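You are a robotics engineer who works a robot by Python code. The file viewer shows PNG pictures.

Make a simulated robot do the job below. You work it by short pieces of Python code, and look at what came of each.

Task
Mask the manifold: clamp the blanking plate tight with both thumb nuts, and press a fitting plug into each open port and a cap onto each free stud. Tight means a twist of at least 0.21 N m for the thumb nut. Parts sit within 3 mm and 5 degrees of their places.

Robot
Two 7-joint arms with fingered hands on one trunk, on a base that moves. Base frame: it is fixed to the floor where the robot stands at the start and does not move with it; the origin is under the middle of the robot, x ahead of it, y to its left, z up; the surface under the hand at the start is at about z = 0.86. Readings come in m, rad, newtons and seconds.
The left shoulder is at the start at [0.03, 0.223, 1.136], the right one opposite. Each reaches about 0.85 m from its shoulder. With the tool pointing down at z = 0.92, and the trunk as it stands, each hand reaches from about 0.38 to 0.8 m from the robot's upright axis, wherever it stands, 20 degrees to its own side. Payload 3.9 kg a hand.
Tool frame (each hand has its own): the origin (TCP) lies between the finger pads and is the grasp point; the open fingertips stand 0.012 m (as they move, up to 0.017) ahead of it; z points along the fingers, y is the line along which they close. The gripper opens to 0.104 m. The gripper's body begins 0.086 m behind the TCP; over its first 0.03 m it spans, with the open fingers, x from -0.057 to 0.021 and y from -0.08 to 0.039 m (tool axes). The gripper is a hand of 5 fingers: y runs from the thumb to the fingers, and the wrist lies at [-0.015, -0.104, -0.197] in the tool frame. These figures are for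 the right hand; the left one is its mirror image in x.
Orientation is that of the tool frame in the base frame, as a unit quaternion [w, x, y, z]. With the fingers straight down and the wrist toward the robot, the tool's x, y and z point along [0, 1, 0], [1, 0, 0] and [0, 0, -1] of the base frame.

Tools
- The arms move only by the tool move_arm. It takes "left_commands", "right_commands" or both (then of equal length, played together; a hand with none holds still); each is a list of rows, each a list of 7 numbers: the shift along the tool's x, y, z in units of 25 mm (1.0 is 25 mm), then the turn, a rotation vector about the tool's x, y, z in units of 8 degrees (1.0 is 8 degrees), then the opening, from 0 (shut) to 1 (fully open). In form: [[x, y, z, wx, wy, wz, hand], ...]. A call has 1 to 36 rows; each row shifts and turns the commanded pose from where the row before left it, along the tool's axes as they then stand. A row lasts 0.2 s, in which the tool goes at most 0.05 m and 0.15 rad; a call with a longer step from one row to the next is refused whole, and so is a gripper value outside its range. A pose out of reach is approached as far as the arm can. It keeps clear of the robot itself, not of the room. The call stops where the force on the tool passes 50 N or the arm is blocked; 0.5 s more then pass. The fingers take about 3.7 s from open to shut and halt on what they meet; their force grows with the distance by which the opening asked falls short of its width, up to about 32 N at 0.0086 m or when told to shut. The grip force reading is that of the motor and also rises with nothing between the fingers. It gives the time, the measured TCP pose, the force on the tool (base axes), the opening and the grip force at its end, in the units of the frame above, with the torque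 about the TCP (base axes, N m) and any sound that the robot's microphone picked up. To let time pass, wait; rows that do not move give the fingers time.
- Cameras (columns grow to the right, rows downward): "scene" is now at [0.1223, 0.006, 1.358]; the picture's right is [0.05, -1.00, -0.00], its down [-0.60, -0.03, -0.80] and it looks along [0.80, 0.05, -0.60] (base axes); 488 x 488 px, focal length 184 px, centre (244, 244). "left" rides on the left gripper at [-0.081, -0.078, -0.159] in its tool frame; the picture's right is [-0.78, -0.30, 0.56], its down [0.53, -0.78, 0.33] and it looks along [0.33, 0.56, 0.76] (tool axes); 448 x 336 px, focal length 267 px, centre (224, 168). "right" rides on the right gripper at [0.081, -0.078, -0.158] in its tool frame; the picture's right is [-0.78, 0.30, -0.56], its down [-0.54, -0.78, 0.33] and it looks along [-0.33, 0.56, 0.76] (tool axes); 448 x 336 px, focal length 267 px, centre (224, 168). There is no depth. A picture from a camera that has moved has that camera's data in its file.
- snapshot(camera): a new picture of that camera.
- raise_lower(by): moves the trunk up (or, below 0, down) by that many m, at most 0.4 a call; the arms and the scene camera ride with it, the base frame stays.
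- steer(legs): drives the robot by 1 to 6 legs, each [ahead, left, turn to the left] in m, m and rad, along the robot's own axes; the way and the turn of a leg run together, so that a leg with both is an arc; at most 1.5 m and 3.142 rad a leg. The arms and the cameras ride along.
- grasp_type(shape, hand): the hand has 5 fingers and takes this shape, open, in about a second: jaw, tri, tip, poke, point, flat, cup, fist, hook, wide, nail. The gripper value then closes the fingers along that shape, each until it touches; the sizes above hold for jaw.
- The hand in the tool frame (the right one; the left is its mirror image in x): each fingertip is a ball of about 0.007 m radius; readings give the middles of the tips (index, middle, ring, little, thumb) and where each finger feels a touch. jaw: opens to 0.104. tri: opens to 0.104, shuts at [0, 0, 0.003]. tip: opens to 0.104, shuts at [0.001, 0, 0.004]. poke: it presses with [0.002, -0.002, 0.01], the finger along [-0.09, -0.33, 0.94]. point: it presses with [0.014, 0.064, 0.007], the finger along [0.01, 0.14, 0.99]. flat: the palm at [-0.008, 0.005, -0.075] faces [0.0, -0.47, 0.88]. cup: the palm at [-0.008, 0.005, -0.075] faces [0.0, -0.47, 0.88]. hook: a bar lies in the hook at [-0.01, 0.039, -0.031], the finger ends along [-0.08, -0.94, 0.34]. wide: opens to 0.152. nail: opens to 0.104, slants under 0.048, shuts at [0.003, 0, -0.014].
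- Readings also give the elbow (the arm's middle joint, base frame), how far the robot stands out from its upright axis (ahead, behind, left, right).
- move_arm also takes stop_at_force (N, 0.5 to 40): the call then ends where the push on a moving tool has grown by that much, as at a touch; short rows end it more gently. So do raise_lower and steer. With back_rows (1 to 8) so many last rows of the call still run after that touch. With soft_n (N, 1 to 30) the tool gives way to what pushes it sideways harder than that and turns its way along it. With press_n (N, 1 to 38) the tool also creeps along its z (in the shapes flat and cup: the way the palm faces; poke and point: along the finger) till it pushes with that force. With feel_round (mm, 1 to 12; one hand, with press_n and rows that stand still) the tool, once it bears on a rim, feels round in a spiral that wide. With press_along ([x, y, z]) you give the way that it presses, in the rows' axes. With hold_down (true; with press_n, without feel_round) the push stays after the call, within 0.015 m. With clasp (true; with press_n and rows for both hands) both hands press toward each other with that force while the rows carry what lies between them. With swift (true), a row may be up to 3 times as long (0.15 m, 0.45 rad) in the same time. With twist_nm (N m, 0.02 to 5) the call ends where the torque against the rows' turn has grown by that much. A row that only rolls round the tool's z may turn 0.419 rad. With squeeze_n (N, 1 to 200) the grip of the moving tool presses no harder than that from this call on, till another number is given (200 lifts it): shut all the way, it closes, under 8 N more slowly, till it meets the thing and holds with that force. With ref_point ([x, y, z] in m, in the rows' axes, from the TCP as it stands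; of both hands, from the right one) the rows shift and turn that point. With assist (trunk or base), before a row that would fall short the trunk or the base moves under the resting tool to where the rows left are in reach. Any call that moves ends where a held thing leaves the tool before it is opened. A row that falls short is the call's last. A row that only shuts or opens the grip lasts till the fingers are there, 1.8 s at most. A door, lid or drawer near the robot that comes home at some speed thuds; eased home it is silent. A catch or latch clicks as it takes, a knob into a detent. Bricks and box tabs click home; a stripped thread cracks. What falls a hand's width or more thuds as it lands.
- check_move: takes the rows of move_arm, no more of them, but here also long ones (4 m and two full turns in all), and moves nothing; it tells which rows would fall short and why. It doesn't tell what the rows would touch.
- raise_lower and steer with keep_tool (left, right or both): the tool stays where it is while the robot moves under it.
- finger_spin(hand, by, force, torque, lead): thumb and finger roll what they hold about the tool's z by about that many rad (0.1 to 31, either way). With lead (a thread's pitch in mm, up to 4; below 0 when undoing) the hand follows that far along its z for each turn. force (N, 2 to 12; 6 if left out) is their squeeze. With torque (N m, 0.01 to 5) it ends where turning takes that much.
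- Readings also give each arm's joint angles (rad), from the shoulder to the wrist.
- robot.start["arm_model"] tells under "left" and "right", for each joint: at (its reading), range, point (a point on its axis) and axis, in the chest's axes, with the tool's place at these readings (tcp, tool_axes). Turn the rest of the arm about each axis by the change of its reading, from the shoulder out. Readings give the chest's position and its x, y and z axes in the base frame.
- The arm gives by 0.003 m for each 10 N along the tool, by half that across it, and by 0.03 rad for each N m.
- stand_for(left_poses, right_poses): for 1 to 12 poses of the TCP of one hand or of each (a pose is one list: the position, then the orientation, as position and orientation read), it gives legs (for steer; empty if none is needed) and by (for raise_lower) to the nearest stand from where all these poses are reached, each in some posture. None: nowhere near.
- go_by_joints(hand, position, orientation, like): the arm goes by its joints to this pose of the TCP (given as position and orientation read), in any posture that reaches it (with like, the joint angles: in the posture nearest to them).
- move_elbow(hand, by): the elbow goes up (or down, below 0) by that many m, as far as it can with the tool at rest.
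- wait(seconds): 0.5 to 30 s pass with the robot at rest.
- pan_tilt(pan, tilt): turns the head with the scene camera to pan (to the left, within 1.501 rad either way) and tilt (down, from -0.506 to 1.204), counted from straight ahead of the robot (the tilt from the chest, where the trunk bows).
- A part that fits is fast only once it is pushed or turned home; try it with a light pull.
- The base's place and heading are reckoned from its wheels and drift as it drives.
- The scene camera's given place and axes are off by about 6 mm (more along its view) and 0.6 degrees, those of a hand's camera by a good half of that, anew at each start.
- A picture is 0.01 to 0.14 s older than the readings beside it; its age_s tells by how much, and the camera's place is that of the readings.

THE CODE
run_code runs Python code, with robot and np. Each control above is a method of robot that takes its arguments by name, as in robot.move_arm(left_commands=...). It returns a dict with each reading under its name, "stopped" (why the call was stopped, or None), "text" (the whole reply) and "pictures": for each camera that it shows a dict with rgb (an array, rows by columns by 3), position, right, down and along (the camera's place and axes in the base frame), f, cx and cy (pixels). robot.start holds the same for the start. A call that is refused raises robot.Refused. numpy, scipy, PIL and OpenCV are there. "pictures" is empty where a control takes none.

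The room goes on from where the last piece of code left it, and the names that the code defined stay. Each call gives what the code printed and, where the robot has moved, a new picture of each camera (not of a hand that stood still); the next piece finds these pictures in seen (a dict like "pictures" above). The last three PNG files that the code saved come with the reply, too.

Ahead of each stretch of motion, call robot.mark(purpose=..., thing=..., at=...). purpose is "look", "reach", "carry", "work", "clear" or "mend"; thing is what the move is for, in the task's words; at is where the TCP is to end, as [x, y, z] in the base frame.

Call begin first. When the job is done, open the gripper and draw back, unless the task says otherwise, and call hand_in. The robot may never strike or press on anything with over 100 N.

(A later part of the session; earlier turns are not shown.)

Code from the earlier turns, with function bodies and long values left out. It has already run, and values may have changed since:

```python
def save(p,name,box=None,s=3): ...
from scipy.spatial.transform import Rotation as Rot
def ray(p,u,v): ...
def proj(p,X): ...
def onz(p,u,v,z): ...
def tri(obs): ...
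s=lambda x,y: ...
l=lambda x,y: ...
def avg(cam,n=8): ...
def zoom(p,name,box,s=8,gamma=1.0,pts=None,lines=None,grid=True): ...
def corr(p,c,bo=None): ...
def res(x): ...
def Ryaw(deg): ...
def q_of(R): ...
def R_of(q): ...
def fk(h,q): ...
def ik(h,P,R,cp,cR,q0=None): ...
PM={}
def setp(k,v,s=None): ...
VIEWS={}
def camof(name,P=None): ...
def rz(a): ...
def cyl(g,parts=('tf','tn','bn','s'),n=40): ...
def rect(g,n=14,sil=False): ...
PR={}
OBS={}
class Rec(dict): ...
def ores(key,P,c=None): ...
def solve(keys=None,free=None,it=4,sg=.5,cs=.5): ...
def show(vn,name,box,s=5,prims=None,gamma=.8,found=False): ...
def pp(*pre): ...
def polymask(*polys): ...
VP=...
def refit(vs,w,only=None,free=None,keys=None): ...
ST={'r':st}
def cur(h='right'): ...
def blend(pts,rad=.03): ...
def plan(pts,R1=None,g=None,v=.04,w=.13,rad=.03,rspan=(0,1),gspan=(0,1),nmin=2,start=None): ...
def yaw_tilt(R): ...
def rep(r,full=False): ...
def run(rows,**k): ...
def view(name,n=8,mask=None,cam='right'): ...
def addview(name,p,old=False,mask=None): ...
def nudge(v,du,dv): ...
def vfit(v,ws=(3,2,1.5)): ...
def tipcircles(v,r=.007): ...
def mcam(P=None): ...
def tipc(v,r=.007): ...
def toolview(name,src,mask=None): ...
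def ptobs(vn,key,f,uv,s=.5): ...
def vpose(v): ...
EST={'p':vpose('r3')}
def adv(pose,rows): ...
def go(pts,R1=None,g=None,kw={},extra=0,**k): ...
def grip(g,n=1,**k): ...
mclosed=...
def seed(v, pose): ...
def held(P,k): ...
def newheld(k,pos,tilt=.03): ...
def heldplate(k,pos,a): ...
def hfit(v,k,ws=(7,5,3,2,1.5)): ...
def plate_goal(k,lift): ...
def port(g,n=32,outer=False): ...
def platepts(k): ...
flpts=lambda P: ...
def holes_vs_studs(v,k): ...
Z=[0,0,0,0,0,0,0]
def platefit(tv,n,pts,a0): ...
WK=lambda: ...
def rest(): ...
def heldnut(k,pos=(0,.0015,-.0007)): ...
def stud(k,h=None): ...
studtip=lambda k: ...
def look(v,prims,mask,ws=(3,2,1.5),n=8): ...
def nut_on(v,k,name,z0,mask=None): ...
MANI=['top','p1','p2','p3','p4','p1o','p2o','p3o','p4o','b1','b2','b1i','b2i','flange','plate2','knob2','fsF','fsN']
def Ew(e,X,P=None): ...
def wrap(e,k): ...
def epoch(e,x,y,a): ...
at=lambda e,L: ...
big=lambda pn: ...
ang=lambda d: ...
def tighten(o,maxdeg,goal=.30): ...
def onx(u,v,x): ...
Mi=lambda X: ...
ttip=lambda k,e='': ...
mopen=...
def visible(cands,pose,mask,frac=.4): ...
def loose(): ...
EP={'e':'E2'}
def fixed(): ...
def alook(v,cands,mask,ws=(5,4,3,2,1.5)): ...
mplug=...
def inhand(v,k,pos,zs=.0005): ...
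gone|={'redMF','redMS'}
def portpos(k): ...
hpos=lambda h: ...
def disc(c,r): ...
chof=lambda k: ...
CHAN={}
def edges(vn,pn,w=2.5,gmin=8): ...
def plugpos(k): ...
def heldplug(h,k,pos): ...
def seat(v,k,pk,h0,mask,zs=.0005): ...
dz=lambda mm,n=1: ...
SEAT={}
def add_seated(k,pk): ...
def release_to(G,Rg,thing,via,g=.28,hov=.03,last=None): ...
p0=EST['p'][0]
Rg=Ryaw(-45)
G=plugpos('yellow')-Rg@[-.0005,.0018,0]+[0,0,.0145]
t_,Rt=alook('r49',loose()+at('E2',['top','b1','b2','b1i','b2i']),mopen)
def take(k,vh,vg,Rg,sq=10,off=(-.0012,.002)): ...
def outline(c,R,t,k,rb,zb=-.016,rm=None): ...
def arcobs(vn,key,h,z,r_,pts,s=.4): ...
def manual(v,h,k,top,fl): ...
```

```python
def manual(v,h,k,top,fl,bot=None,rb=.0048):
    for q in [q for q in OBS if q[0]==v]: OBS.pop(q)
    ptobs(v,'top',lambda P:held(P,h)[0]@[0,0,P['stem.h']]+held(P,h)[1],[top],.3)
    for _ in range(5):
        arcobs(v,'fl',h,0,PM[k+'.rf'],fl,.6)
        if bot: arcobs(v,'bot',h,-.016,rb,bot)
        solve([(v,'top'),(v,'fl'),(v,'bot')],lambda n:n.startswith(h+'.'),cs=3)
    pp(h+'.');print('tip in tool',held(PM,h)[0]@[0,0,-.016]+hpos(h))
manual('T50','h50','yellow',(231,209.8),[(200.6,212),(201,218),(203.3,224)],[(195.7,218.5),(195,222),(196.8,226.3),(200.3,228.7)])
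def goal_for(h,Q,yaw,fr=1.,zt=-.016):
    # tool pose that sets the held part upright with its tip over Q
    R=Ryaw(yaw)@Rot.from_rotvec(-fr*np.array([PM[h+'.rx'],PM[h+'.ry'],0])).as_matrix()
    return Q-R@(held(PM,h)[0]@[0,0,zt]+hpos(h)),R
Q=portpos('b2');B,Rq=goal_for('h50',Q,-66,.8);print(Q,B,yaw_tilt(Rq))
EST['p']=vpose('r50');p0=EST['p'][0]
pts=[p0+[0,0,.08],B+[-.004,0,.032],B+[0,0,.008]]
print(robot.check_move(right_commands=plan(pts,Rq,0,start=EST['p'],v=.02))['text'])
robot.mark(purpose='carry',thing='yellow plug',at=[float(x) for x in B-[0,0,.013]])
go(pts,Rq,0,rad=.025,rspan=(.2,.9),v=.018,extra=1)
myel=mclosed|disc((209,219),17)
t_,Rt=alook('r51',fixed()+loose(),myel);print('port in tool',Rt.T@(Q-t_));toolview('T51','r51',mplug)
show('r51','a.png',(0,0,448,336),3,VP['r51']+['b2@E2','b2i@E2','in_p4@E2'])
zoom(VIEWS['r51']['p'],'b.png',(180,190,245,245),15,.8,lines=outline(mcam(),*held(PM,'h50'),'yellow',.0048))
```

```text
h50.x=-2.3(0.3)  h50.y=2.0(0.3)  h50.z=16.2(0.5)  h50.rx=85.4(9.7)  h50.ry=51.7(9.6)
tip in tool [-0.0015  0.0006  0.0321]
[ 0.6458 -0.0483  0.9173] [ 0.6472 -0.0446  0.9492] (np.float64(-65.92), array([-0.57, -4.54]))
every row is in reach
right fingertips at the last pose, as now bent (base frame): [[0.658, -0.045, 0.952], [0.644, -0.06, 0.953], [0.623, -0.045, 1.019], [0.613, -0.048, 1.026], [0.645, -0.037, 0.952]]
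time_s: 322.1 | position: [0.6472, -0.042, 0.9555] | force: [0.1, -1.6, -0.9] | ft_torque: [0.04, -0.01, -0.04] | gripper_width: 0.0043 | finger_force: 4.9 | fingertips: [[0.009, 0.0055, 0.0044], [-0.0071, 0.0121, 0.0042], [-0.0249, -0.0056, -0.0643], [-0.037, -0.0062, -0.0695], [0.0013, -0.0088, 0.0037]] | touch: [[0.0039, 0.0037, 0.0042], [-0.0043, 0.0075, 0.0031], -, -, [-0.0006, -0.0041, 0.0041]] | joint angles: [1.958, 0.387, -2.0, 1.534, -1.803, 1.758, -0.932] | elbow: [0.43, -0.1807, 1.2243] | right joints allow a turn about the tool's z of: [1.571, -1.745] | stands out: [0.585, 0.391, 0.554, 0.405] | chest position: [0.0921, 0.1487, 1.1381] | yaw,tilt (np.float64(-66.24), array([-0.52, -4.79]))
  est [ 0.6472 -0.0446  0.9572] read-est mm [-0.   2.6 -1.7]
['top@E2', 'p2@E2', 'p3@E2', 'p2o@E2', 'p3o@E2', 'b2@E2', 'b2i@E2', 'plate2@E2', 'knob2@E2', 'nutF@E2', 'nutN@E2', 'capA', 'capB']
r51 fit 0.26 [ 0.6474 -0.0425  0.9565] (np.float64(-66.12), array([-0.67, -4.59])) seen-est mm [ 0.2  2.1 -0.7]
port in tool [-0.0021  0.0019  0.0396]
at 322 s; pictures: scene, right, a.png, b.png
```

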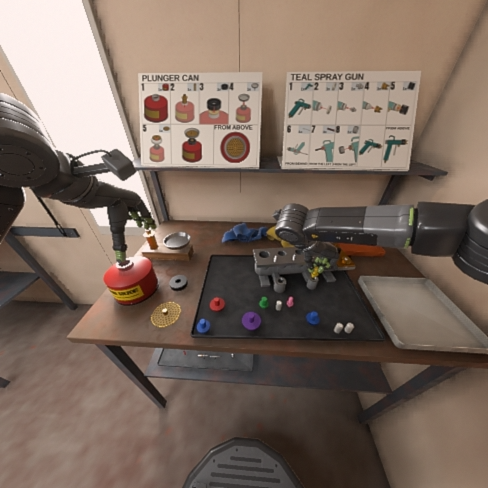

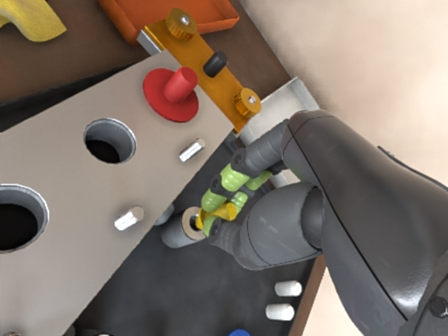

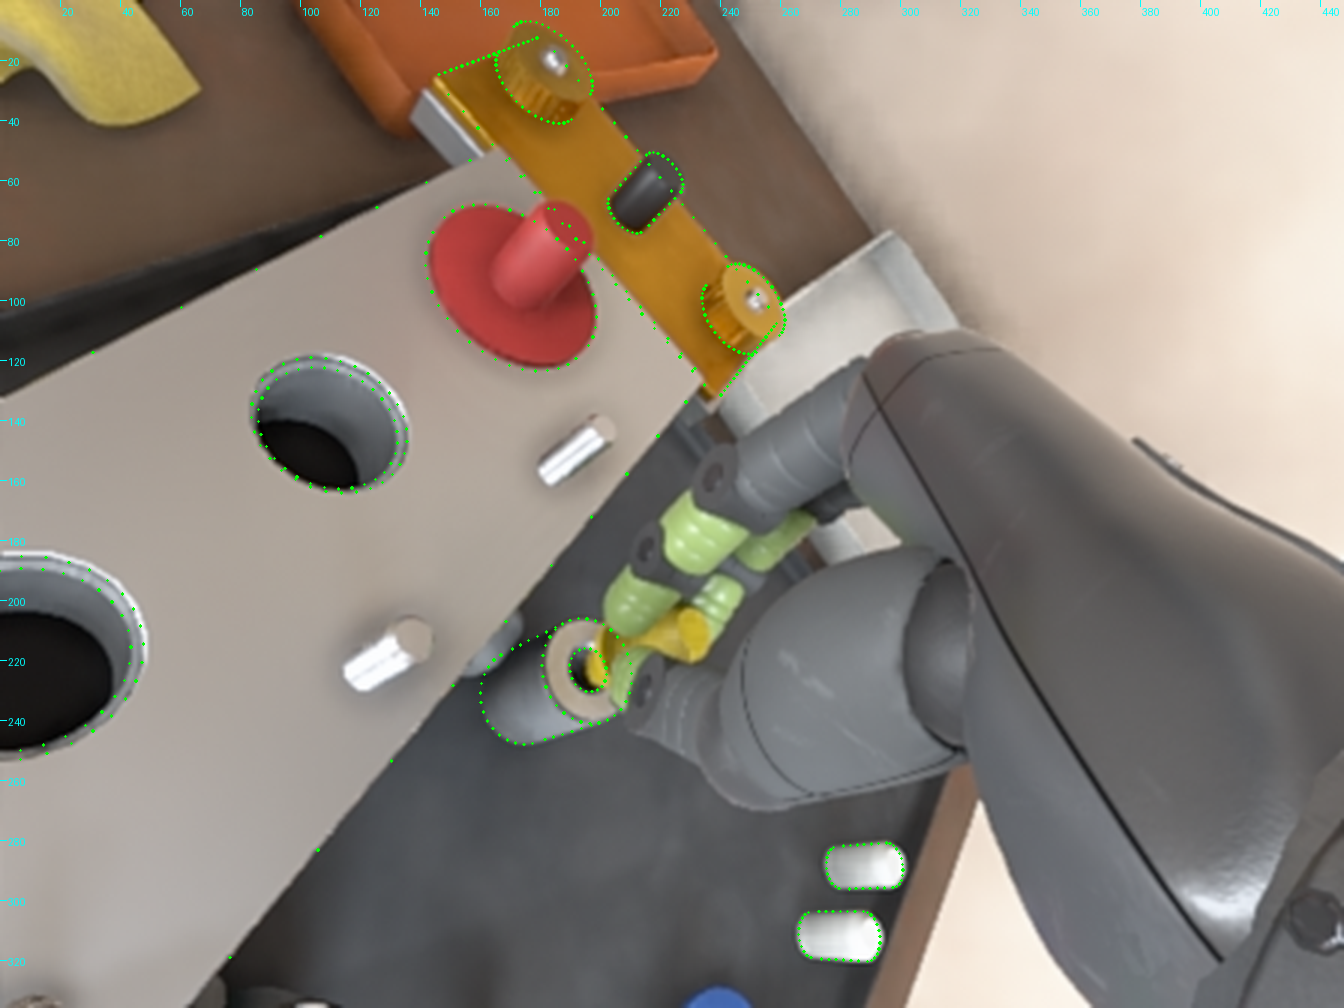

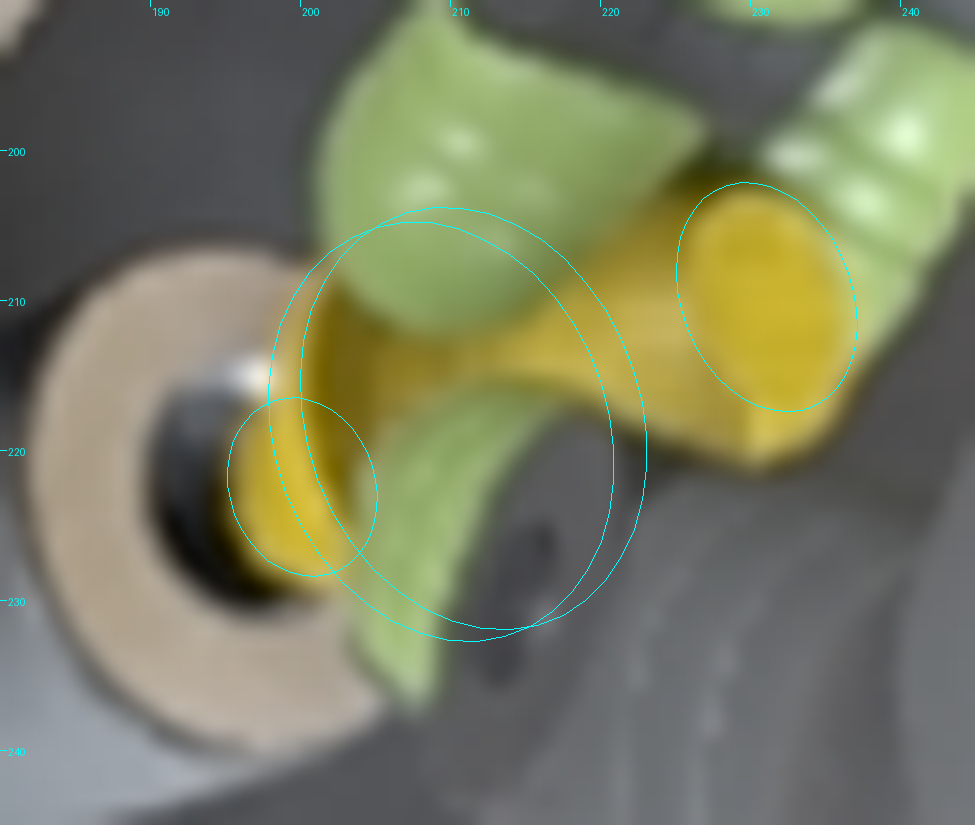

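```python
EST['p']=vpose('r51');B2=B+[.0003,0,0]
rows=plan([B2+[0,0,.004]],Rq,0,start=EST['p'],nmin=3)
rows+=plan([B2-[0,0,.0165]],Rq,0,start=adv(EST['p'],rows),v=.0025)
r=run(rows,stop_at_force=6);EST['p']=cur()
t_,Rt=alook('r52',fixed()+loose(),myel);print('port in tool',Rt.T@(Q-t_))
zoom(VIEWS['r52']['p'],'b.png',(180,190,245,245),15,.8,lines=outline(camof('r52'),np.eye(3),Q+[0,0,.003],'yellow',.0048)[:3])
```

```text
time_s: 325.3 | position: [0.6469, -0.0441, 0.934] | force: [-0.1, 2.0, 1.8] | ft_torque: [-0.01, 0.0, -0.05] | gripper_width: 0.0033 | finger_force: 7.1 | fingertips: [[0.009, 0.0055, 0.0044], [-0.0082, 0.0108, 0.0029], [-0.0249, -0.0056, -0.0643], [-0.037, -0.0062, -0.0695], [-0.0003, -0.0088, 0.0034]] | touch: [[0.0048, 0.0034, 0.0032], [-0.0056, 0.0082, 0.0036], -, -, [-0.0009, -0.0045, 0.004]] | joint angles: [1.923, 0.393, -2.016, 1.538, -1.829, 1.73, -0.911] | elbow: [0.4312, -0.1811, 1.2163] | right joints allow a turn about the tool's z of: [1.745, -1.745] | stands out: [0.586, 0.392, 0.554, 0.406] | chest position: [0.0914, 0.1493, 1.1374] | yaw,tilt (np.float64(-66.12), array([-0.65, -4.7 ]))
['top@E2', 'p2@E2', 'p3@E2', 'p2o@E2', 'p3o@E2', 'b2@E2', 'plate2@E2', 'knob2@E2', 'nutF@E2', 'nutN@E2', 'capA', 'capB']
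r52 fit 0.32 [ 0.6477 -0.0446  0.9358] (np.float64(-66.03), array([-0.55, -4.81])) seen-est mm [ 0.8 -0.5  1.8]
port in tool [-0.0024  0.0013  0.0188]
at 325 s; pictures: scene, right, b.png
```

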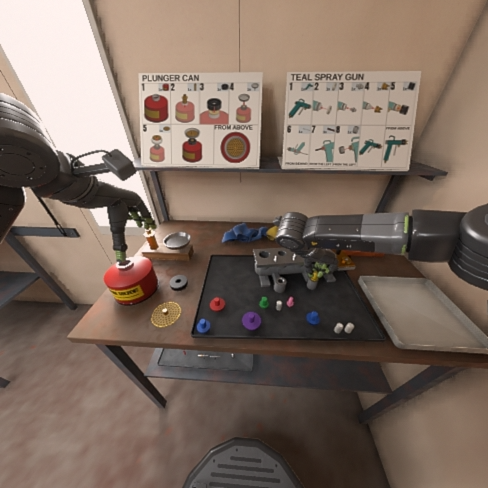

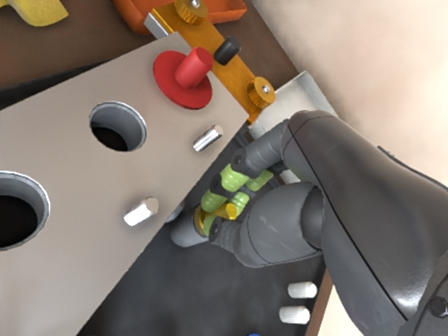

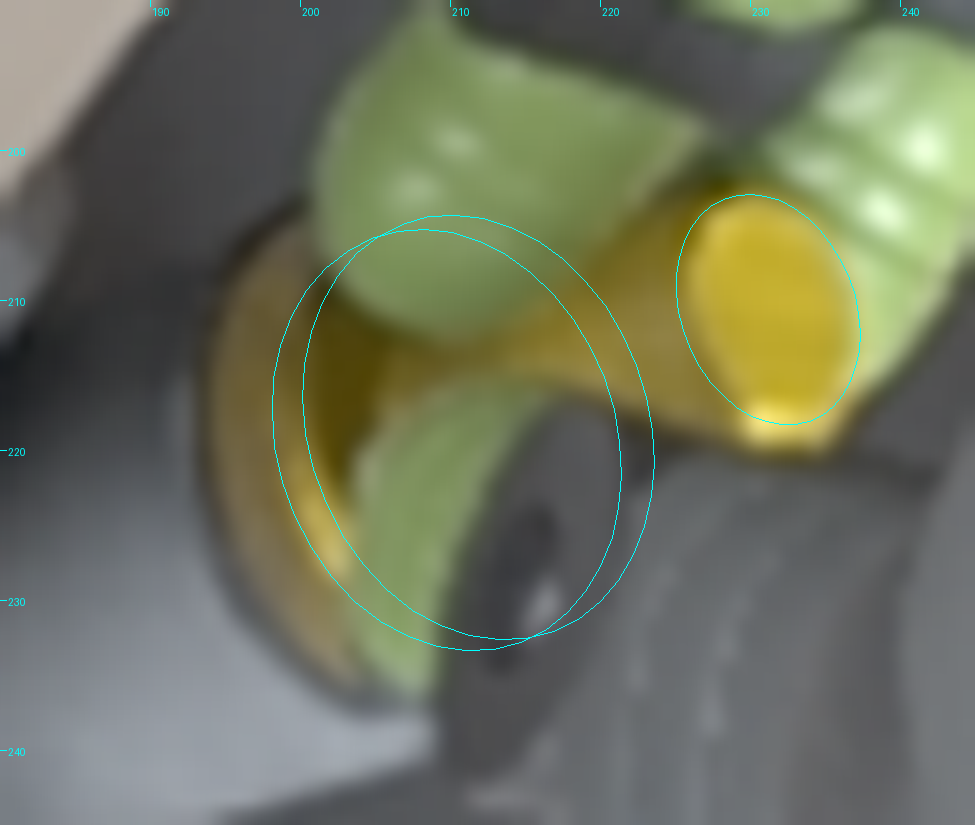

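```python
robot.mark(purpose='work',thing='yellow plug',at=[float(x) for x in B2-[0,0,.015]])
def wz(mm,n=1):
    d=cur()[1].T@[0,0,-mm/25/n];return [[*map(float,d),0,0,0,0]]*n
r=run(wz(6,6),stop_at_force=9);EST['p']=cur()
t_,Rt=alook('r53',fixed()+loose(),myel);print('port in tool',Rt.T@(Q-t_))
zoom(VIEWS['r53']['p'],'b.png',(180,190,245,245),15,.8,lines=outline(camof('r53'),np.eye(3),Q+[0,0,.003],'yellow',.0048)[:3])
```

```text
time_s: 326.8 | position: [0.6476, -0.0464, 0.9307] | force: [0.0, 0.8, 8.8] | ft_torque: [-0.03, 0.02, 0.02] | gripper_width: 0.0029 | finger_force: 6.9 | fingertips: [[0.009, 0.0055, 0.0044], [-0.0082, 0.0108, 0.0029], [-0.0249, -0.0056, -0.0643], [-0.037, -0.0062, -0.0695], [-0.0003, -0.0088, 0.0034]] | touch: [[0.0052, 0.0039, 0.0053], [-0.0065, 0.0071, 0.0028], -, -, [-0.0001, -0.0041, 0.0036]] | joint angles: [1.915, 0.389, -2.019, 1.538, -1.836, 1.724, -0.902] | elbow: [0.4341, -0.1804, 1.2098] | right joints allow a turn about the tool's z of: [4.189, -1.745] | stands out: [0.585, 0.392, 0.554, 0.406] | chest position: [0.0905, 0.1494, 1.1389] | heard: snap | yaw,tilt (np.float64(-66.13), array([-0.42, -4.65]))
['top@E2', 'p2@E2', 'p3@E2', 'p2o@E2', 'p3o@E2', 'b2@E2', 'plate2@E2', 'knob2@E2', 'nutF@E2', 'nutN@E2', 'capA', 'capB']
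r53 fit 0.25 [ 0.6473 -0.0449  0.9312] (np.float64(-66.14), array([-0.45, -4.55])) seen-est mm [-0.3  1.5  0.5]
port in tool [-0.0022  0.0015  0.0142]
at 327 s; pictures: scene, right, b.png
```

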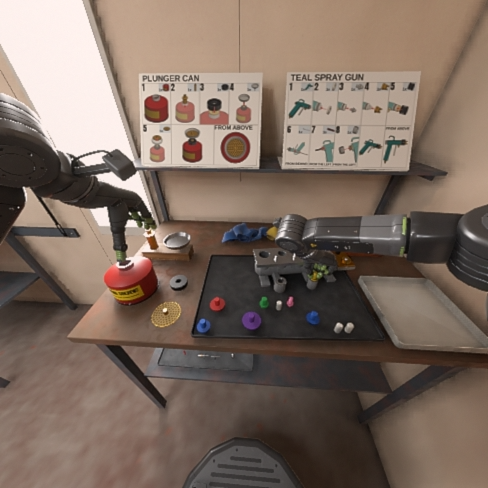

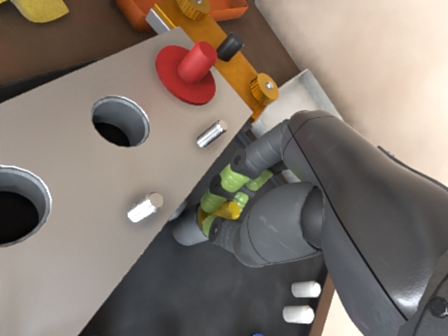

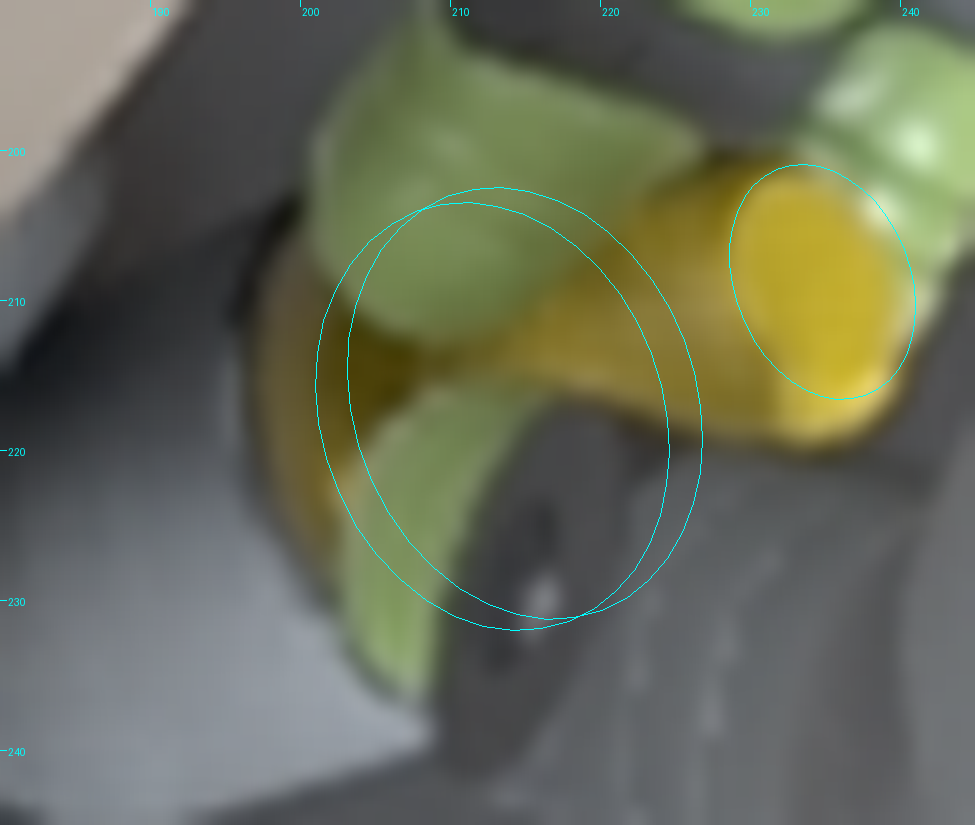

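```python
def pull(f_now):
    r=run(wz(-(f_now*.4+1.9),4)+[Z]*2);f=r['right_mean force'][2] if 'right_mean force' in r else r['right_force'][2]
    if f>-1.2: r=run(wz(-1.5,2)+[Z]*2);f=r['right_mean force'][2] if 'right_mean force' in r else r['right_force'][2]
    print('pull force',f);return f
f=pull(8.8);assert f<-1.2
add_seated('yellow','b2')
EST['p']=(vpose('r53')[0]+[0,0,.003],vpose('r53')[1]);p0=EST['p'][0]
Rg=Ryaw(-30);G=plugpos('blueR')-Rg@[-.0012,.002,0]+[0,0,.0145]
release_to(G,Rg,'blue plug',[p0+[-.002,0,.06],G+[.01,0,.085]],g=.26,last='yellow plug')
t_,Rt=alook('r54',loose()+at('E2',['top','b1','b2','b1i']),mopen);print('plug in tool',Rt.T@(plugpos('blueR')-t_))
show('r54','a.png',(0,0,448,336),3,VP['r54']+['in_b2@E2','in_b2S@E2','blueRS'])
```

```text
time_s: 328.1 | position: [0.6476, -0.046, 0.9321] | force: [-0.5, 2.4, 1.2] | mean force: [-0.37, 2.47, 1.3] | ft_torque: [0.01, 0.03, 0.02] | gripper_width: 0.0023 | finger_force: 7.6 | fingertips: [[0.009, 0.0055, 0.0044], [-0.0082, 0.0108, 0.0029], [-0.0249, -0.0056, -0.0643], [-0.037, -0.0062, -0.0695], [0.0001, -0.0096, 0.0031]] | touch: [[0.0041, 0.0042, 0.004], [-0.0071, 0.0063, 0.0023], -, -, [-0.0014, -0.0044, 0.0042]] | joint angles: [1.918, 0.393, -2.018, 1.538, -1.833, 1.728, -0.908] | elbow: [0.4341, -0.1804, 1.2098] | right joints allow a turn about the tool's z of: [4.189, -1.745] | stands out: [0.585, 0.392, 0.554, 0.406] | chest position: [0.0903, 0.1499, 1.1389] | yaw,tilt (np.float64(-66.13), array([-0.56, -4.56]))
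time_s: 329.0 | position: [0.6477, -0.0457, 0.9326] | force: [-0.3, 1.9, -1.9] | mean force: [-0.04, 1.94, -1.86] | ft_torque: [0.02, -0.02, -0.04] | gripper_width: 0.0019 | finger_force: 7.2 | fingertips: [[0.0093, 0.0055, 0.0042], [-0.0082, 0.0108, 0.0029], [-0.0249, -0.0056, -0.0643], [-0.037, -0.0062, -0.0695], [0.0001, -0.0096, 0.0031]] | touch: [[0.0033, 0.0038, 0.0039], [-0.0059, 0.007, 0.0036], -, -, [-0.0015, -0.0045, 0.004]] | joint angles: [1.918, 0.391, -2.018, 1.538, -1.831, 1.73, -0.906] | elbow: [0.4315, -0.1837, 1.2127] | right joints allow a turn about the tool's z of: [1.745, -1.745] | stands out: [0.586, 0.391, 0.554, 0.406] | chest position: [0.0907, 0.1496, 1.1389] | yaw,tilt (np.float64(-66.12), array([-0.65, -4.7 ]))
pull force -1.86
time_s: 330.9 | position: [0.6476, -0.0457, 0.9346] | force: [-0.7, -0.2, 0.1] | mean force: [0.14, 0.33, -0.56] | ft_torque: [0.0, -0.02, 0.0] | gripper_width: 0.0274 | finger_force: 0.0 | fingertips: [[0.0086, 0.0212, 0.0041], [-0.0088, 0.0211, 0.0036], [-0.0254, -0.0065, -0.0554], [-0.0376, -0.008, -0.0613], [-0.0008, -0.0226, 0.0033]] | joint angles: [1.92, 0.391, -2.016, 1.536, -1.831, 1.73, -0.909] | elbow: [0.4315, -0.1837, 1.2127] | right joints allow a turn about the tool's z of: [1.745, -1.745] | stands out: [0.586, 0.391, 0.554, 0.407] | chest position: [0.0911, 0.1494, 1.1384] | yaw,tilt (np.float64(-66.12), array([-0.65, -4.7 ]))
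time_s: 333.2 | position: [0.5235, -0.0242, 0.9247] | force: [0.7, 0.6, 0.3] | ft_torque: [0.0, -0.01, 0.02] | gripper_width: 0.0274 | finger_force: 0.0 | fingertips: [[0.0086, 0.0212, 0.0041], [-0.0088, 0.0211, 0.0036], [-0.0254, -0.0065, -0.0554], [-0.0376, -0.008, -0.0613], [-0.0008, -0.0226, 0.0033]] | joint angles: [1.997, 0.695, -2.023, 2.255, -2.068, 1.545, -1.026] | elbow: [0.3812, -0.2711, 1.2215] | right joints allow a turn about the tool's z of: [4.712, -1.396] | stands out: [0.503, 0.392, 0.553, 0.492] | chest position: [0.0913, 0.1484, 1.138] | yaw,tilt (np.float64(-29.59), array([0.04, 0.16]))
  est [ 0.5235 -0.0233  0.9255] read-est mm [ 0.  -0.9 -0.8]
['pinkF', 'blueRF', 'capC', 'top@E2', 'b1@E2', 'b2@E2', 'b1i@E2']
r54 fit 0.13 [ 0.5228 -0.0242  0.924 ] (np.float64(-29.58), array([-0.02,  0.07])) seen-est mm [-0.7 -0.9 -1.5]
plug in tool [-0.0001  0.0021  0.043 ]
at 333 s; pictures: scene, right, a.png
```

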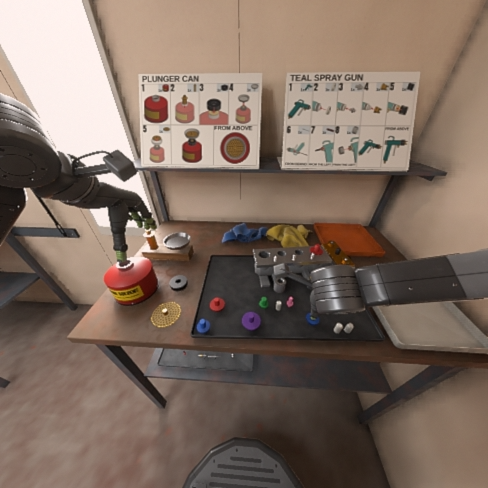

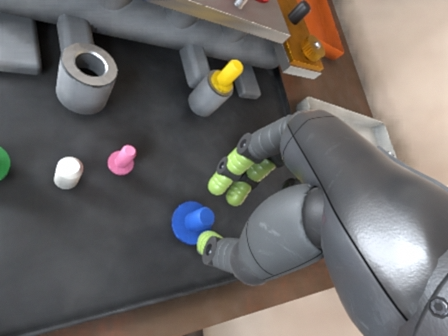

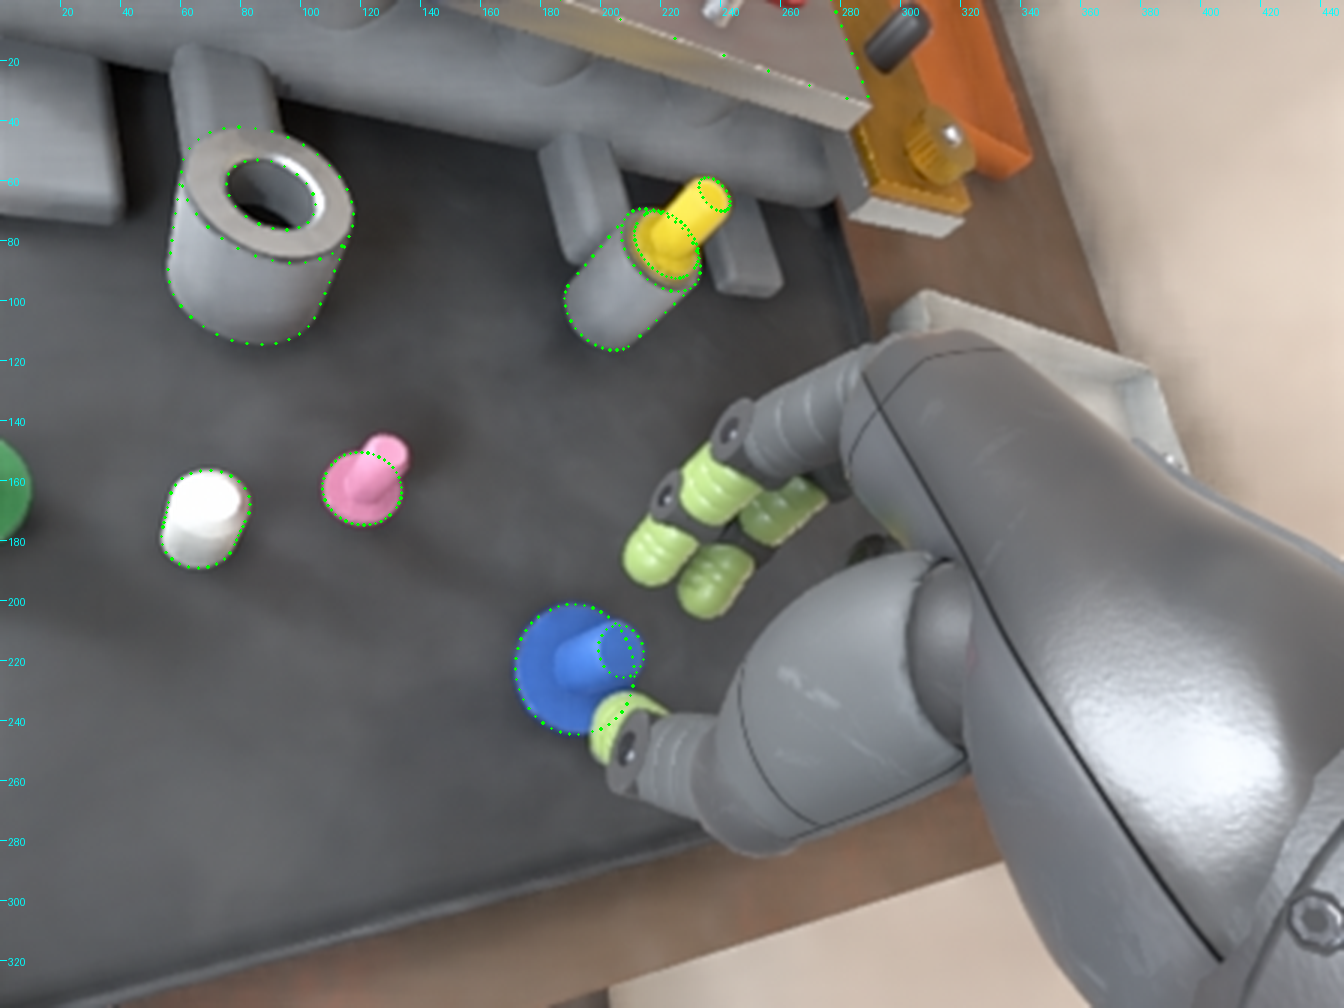

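```python
h=take('blueR','r54','r55',Rg,10)
def carry(k,pk,h,vg,vh,yaw,thing,via,mask,fr=.7):
    assert ST['r']['right_finger_force']>4 and abs(PM[h+'.rx'])<.15 and abs(PM[h+'.ry'])<.15
    Q=portpos(pk);B,Rq=goal_for(h,Q,yaw,fr);EST['p']=vpose(vg);p0=EST['p'][0]
    robot.mark(purpose='carry',thing=thing,at=[float(x) for x in B-[0,0,.013]])
    go(via(p0,B)+[B+[0,0,.009]],Rq,0,rad=.05,rspan=(.15,.9),v=.03,extra=1)
    t_,Rt=alook(vh,fixed()+at(EP['e'],list(SEAT)),mask);print('port in tool',Rt.T@(Q-t_))
    h2=inhand(vh,k,hpos(h));tip=t_+Rt@(held(PM,h2)[0]@[0,0,-.016]+hpos(h2));print('tip-port mm',np.round((tip-Q)*1000,1),'tilt',np.round(np.degrees((Rt@held(PM,h2)[0])[:2,2]),1))
    show(vh,'a.png',(0,60,330,336),3.5);show('T'+vh[1:],'b.png',(165,165,265,265),7,gamma=.7);return h2,Q,Rq
mblue=mclosed|disc((209,219),27)
h,Q,Rq=carry('blueR','p3',h,'r55','r56',-12,'blue plug',lambda p0,B:[p0+[0,0,.135],B+[-.01,0,.045]],mblue)
```

```text
time_s: 335.1 | position: [0.5244, -0.0238, 0.8955] | force: [0.8, -0.1, 0.9] | ft_torque: [0.0, 0.0, 0.02] | gripper_width: 0.0274 | finger_force: 0.1 | fingertips: [[0.0086, 0.0212, 0.0041], [-0.0088, 0.0211, 0.0036], [-0.0254, -0.0065, -0.0554], [-0.0376, -0.008, -0.0613], [-0.0008, -0.0226, 0.0033]] | joint angles: [1.934, 0.675, -2.056, 2.239, -2.138, 1.531, -0.984] | elbow: [0.3905, -0.263, 1.205] | right joints allow a turn about the tool's z of: [4.712, -1.396] | stands out: [0.503, 0.391, 0.553, 0.488] | chest position: [0.0915, 0.1485, 1.138] | yaw,tilt (np.float64(-30.1), array([-0.1 , -0.06]))
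  est [ 0.5237 -0.0234  0.8954] read-est mm [ 0.7 -0.4  0.1]
time_s: 337.1 | position: [0.5243, -0.0237, 0.8957] | force: [-1.0, -0.6, 0.4] | mean force: [-0.12, 0.04, 0.02] | ft_torque: [-0.02, 0.0, -0.01] | gripper_width: 0.0088 | finger_force: 9.9 | fingertips: [[0.0085, 0.0075, 0.0044], [-0.0087, 0.0113, 0.0041], [-0.0248, -0.0057, -0.063], [-0.0355, -0.0069, -0.0676], [-0.0001, -0.0124, 0.0014]] | touch: [[0.0052, 0.0048, 0.0042], [-0.0077, 0.0069, 0.0041], -, -, [-0.0017, -0.0066, 0.0024]] | joint angles: [1.934, 0.675, -2.056, 2.239, -2.138, 1.531, -0.984] | elbow: [0.3905, -0.263, 1.205] | right joints allow a turn about the tool's z of: [4.712, -1.396] | stands out: [0.503, 0.391, 0.553, 0.488] | chest position: [0.0914, 0.1484, 1.138] | yaw,tilt (np.float64(-30.1), array([0., 0.]))
['pinkF', 'capC', 'b1@E2', 'b2@E2']
r55 fit 0.14 [ 0.5239 -0.0237  0.8972] (np.float64(-30.12), array([-0.2 , -0.05])) seen-est mm [ 0.3 -0.4  1.8]
plug in tool [-0.001   0.0016  0.0163]
held fit 0.3
h55.x=-1.5(0.2)  h55.y=0.7(0.3)  h55.z=16.2(0.5)  h55.rx=81.8(16.5)  h55.ry=69.8(12.4)
time_s: 340.6 | position: [0.7264, -0.0066, 0.9981] | force: [0.1, 0.0, -1.0] | ft_torque: [0.03, 0.0, 0.0] | gripper_width: 0.0082 | finger_force: 10.2 | fingertips: [[0.0085, 0.0075, 0.0044], [-0.0086, 0.0104, 0.0039], [-0.0247, -0.0045, -0.0655], [-0.0369, -0.0054, -0.0701], [0.0002, -0.0131, 0.0034]] | touch: [[0.005, 0.0042, 0.0038], [-0.0057, 0.0074, 0.0037], -, -, [-0.0004, -0.0081, 0.0031]] | joint angles: [1.977, 0.504, -1.909, 1.491, -1.958, 1.218, -1.852] | elbow: [0.4127, -0.2129, 1.2284] | right joints allow a turn about the tool's z of: [1.571, -0.698] | stands out: [0.674, 0.391, 0.554, 0.44] | chest position: [0.091, 0.1474, 1.1389] | yaw,tilt (np.float64(-12.02), array([ 2.63, -3.62]))
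  est [ 0.7258 -0.0064  0.9995] read-est mm [ 0.6 -0.2 -1.4]
['top@E2', 'p1@E2', 'p2@E2', 'p3@E2', 'p1o@E2', 'p2o@E2', 'p3o@E2', 'b2@E2', 'plate2@E2', 'nutN@E2']
r56 fit 0.35 [ 0.7259 -0.0065  1.0001] (np.float64(-11.97), array([ 2.6 , -3.44])) seen-est mm [ 0.1 -0.1  0.7]
port in tool [ 0.0001 -0.0012  0.0417]
held fit 0.14
h56.x=-1.5(0.2)  h56.y=0.5(0.3)  h56.z=16.2(0.5)  h56.rx=7.5(13.8)  h56.ry=73.2(10.6)
tip-port mm [ 1.  -0.2  9.7] tilt [-3.1 -0.7]
at 341 s; pictures: scene, right, a.png, b.png
```

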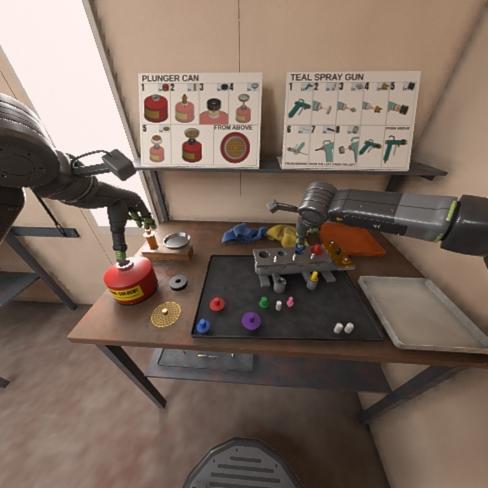

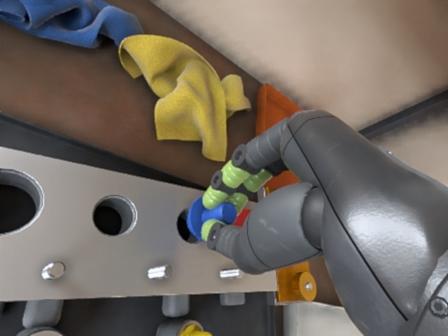

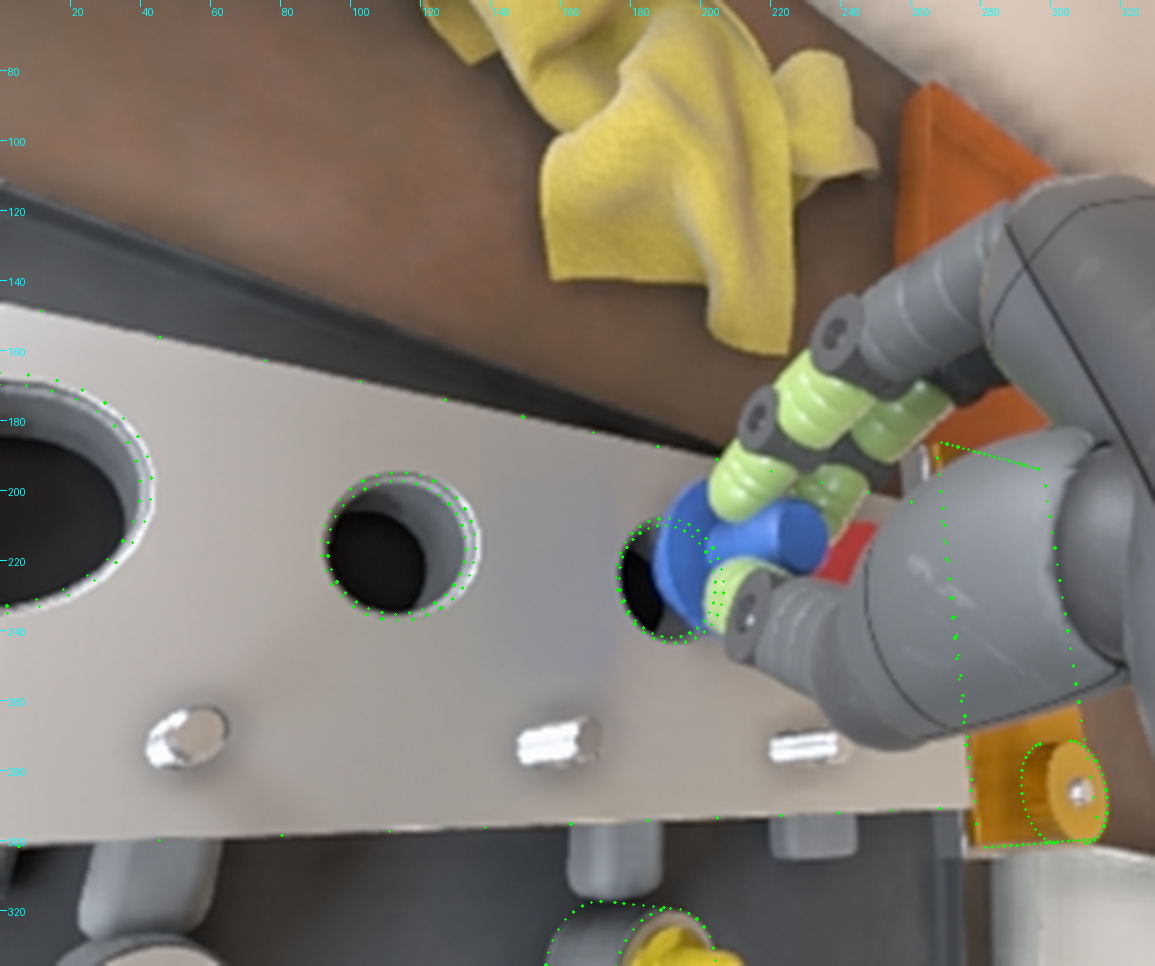

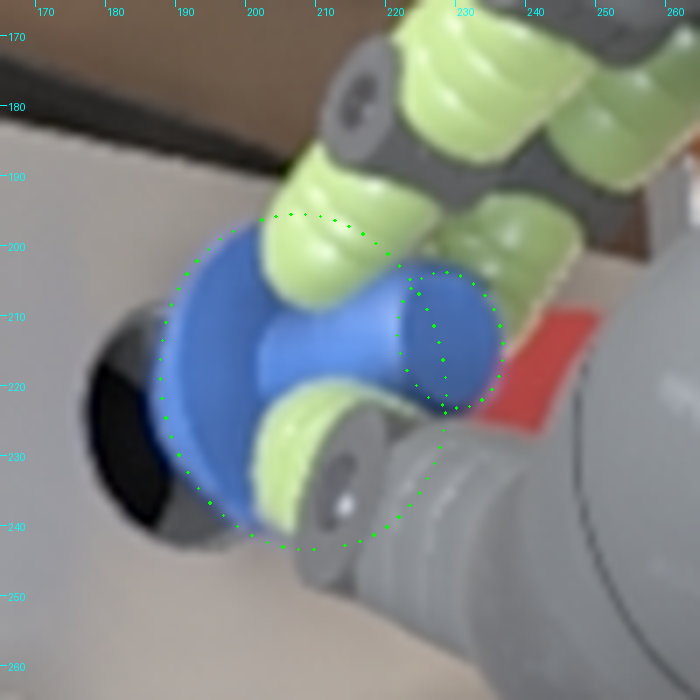

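```python
def insert(k,pk,h,vh,vs,yaw,thing,mask,fr=.85,f=10):
    Q=portpos(pk);B,Rq=goal_for(h,Q,yaw,fr);EST['p']=vpose(vh)
    robot.mark(purpose='work',thing=thing,at=[float(x) for x in B-[0,0,.013]])
    rows=plan([B+[0,0,.004]],Rq,0,start=EST['p'],nmin=3)
    rows+=plan([B-[0,0,.021]],Rq,0,start=adv(EST['p'],rows),v=.0025)
    r=run(rows,stop_at_force=f);EST['p']=cur()
    t_,Rt=alook(vs,fixed()+at(EP['e'],list(SEAT)),mask);print('port in tool',Rt.T@(Q-t_))
    zoom(VIEWS[vs]['p'],'b.png',(170,175,260,260),10,.8,lines=outline(camof(vs),np.eye(3),Q+[0,0,.003],k,.0048)[:3]);return r
r=insert('blueR','p3',h,'r56','r57',-12,'blue plug',mblue)
```

```text
time_s: 343.9 | position: [0.7278, -0.007, 0.9758] | force: [-2.0, -1.6, 9.5] | ft_torque: [0.0, 0.02, 0.01] | gripper_width: 0.0089 | finger_force: 10.0 | fingertips: [[0.0095, 0.0063, 0.0022], [-0.0074, 0.0111, 0.003], [-0.0247, -0.0045, -0.0655], [-0.0369, -0.0054, -0.0701], [0.0002, -0.0131, 0.0034]] | touch: [[0.0049, 0.0048, 0.0026], [-0.0051, 0.0069, 0.0021], -, -, [-0.0005, -0.0075, 0.0031]] | joint angles: [1.932, 0.485, -1.915, 1.447, -1.944, 1.204, -1.876] | elbow: [0.4182, -0.2124, 1.2157] | right joints allow a turn about the tool's z of: [1.571, -0.698] | stands out: [0.677, 0.392, 0.554, 0.435] | chest position: [0.0908, 0.1487, 1.139] | heard: snap | yaw,tilt (np.float64(-11.99), array([ 0.11, -3.59]))
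['top@E2', 'p1@E2', 'p2@E2', 'p1o@E2', 'p2o@E2', 'b2@E2', 'plate2@E2', 'nutN@E2']
r57 fit 0.28 [ 0.7265 -0.0065  0.9757] (np.float64(-12.0), array([ 0.2 , -3.47])) seen-est mm [-1.3  0.5 -0.1]
port in tool [-0.0011  0.0003  0.0173]
at 344 s; pictures: scene, right, b.png
```

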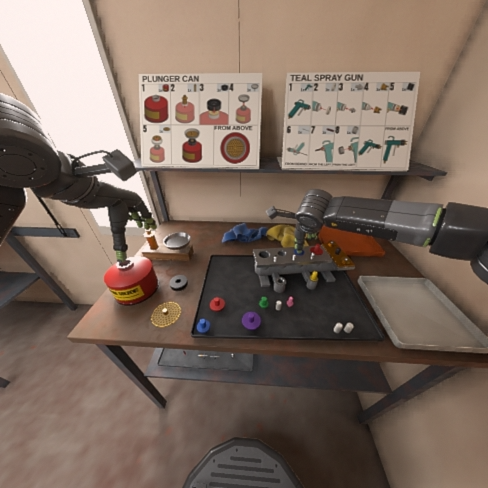

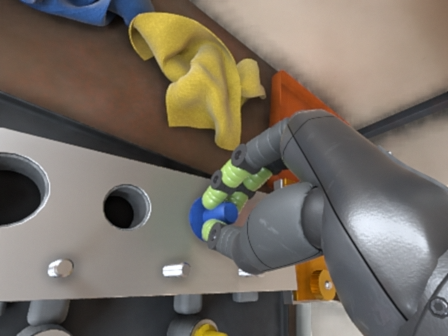

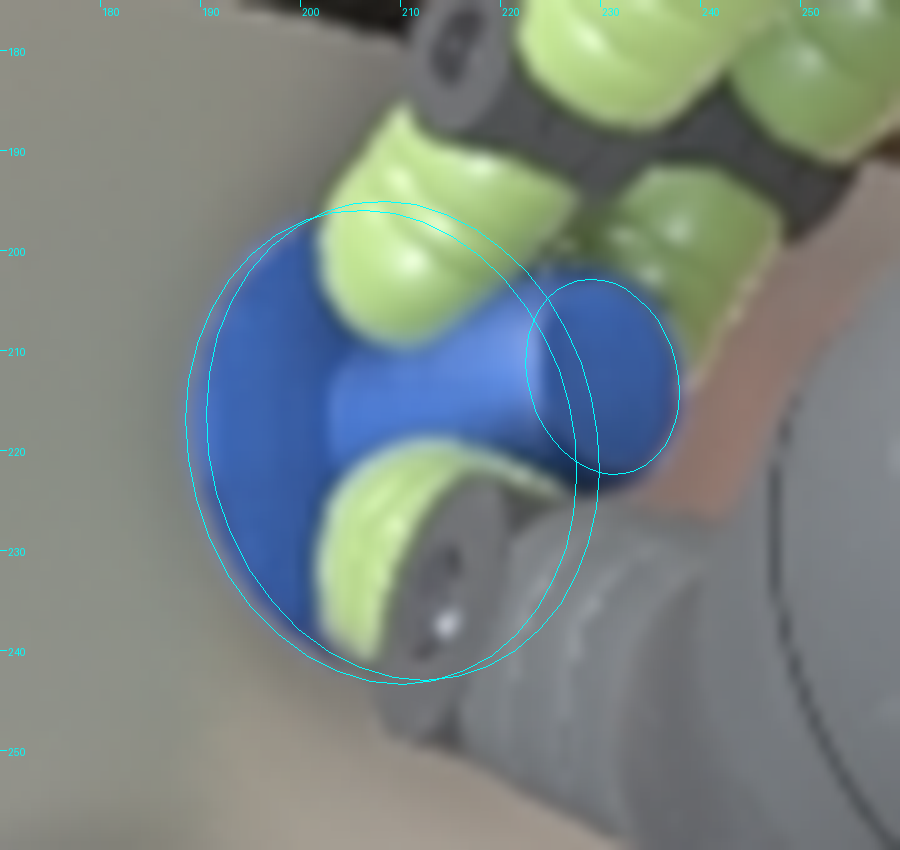

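```python
def pull(f_now):
    r=run(wz(-(f_now*.45+2.2),4)+[Z]*2);f=r['right_mean force'][2]
    if f>-1.2: r=run(wz(-1.5,2)+[Z]*2);f=r['right_mean force'][2]
    print('pull force',f);return f
f=pull(9.5);assert f<-1.2
add_seated('blueR','p3')
EST['p']=(vpose('r57')[0]+[0,0,.003],vpose('r57')[1]);p0=EST['p'][0]
Rg=Ryaw(-22);G=plugpos('green')-Rg@[-.0018,.0015,0]+[0,0,.0145]
release_to(G,Rg,'green plug',[p0+[0,0,.055],G+[.015,-.01,.125]],g=.27,last='blue plug')
t_,Rt=alook('r58',loose()+at('E2',['top','b1','b1i']),mopen);print('plug in tool',Rt.T@(plugpos('green')-t_))
show('r58','a.png',(0,0,448,336),3,VP['r58']+at('E2',['in_p3','in_p3S'])+['greenS'])
```

```text
time_s: 345.7 | position: [0.727, -0.0065, 0.9758] | force: [-0.2, 1.9, -0.4] | mean force: [-0.74, 0.93, 1.01] | ft_torque: [0.06, 0.0, 0.01] | gripper_width: 0.0084 | finger_force: 9.7 | fingertips: [[0.0081, 0.0078, 0.0043], [-0.0074, 0.0111, 0.003], [-0.0247, -0.0045, -0.0655], [-0.0369, -0.0054, -0.0701], [0.0008, -0.0128, 0.0027]] | touch: [[0.0053, 0.0061, 0.0047], [-0.0062, 0.008, 0.0033], -, -, [-0.0008, -0.0065, 0.0038]] | joint angles: [1.936, 0.489, -1.913, 1.45, -1.939, 1.206, -1.881] | elbow: [0.4192, -0.2082, 1.2148] | right joints allow a turn about the tool's z of: [1.571, -0.698] | stands out: [0.677, 0.391, 0.554, 0.436] | chest position: [0.0918, 0.1496, 1.1395] | yaw,tilt (np.float64(-11.84), array([-0.05, -3.58]))
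time_s: 346.6 | position: [0.727, -0.0066, 0.9759] | force: [-1.2, 2.1, 0.1] | mean force: [-0.17, 2.18, -0.13] | ft_torque: [0.03, 0.01, 0.02] | gripper_width: 0.0084 | finger_force: 9.7 | fingertips: [[0.0081, 0.0078, 0.0043], [-0.0074, 0.0111, 0.003], [-0.0247, -0.0045, -0.0655], [-0.0369, -0.0054, -0.0701], [0.0008, -0.0128, 0.0027]] | touch: [[0.005, 0.0058, 0.0042], [-0.0064, 0.0067, 0.0029], -, -, [-0.0005, -0.0073, 0.0028]] | joint angles: [1.936, 0.49, -1.913, 1.45, -1.939, 1.206, -1.881] | elbow: [0.4192, -0.2082, 1.2148] | right joints allow a turn about the tool's z of: [1.571, -0.698] | stands out: [0.677, 0.391, 0.554, 0.436] | chest position: [0.0918, 0.1498, 1.1395] | yaw,tilt (np.float64(-11.84), array([-0.05, -3.58]))
pull force -0.13
Traceback (most recent call last):
  File "code80", line 6, in <module>
    f=pull(9.5);assert f<-1.2
                       ^^^^^^
AssertionError
at 347 s; pictures: scene
```

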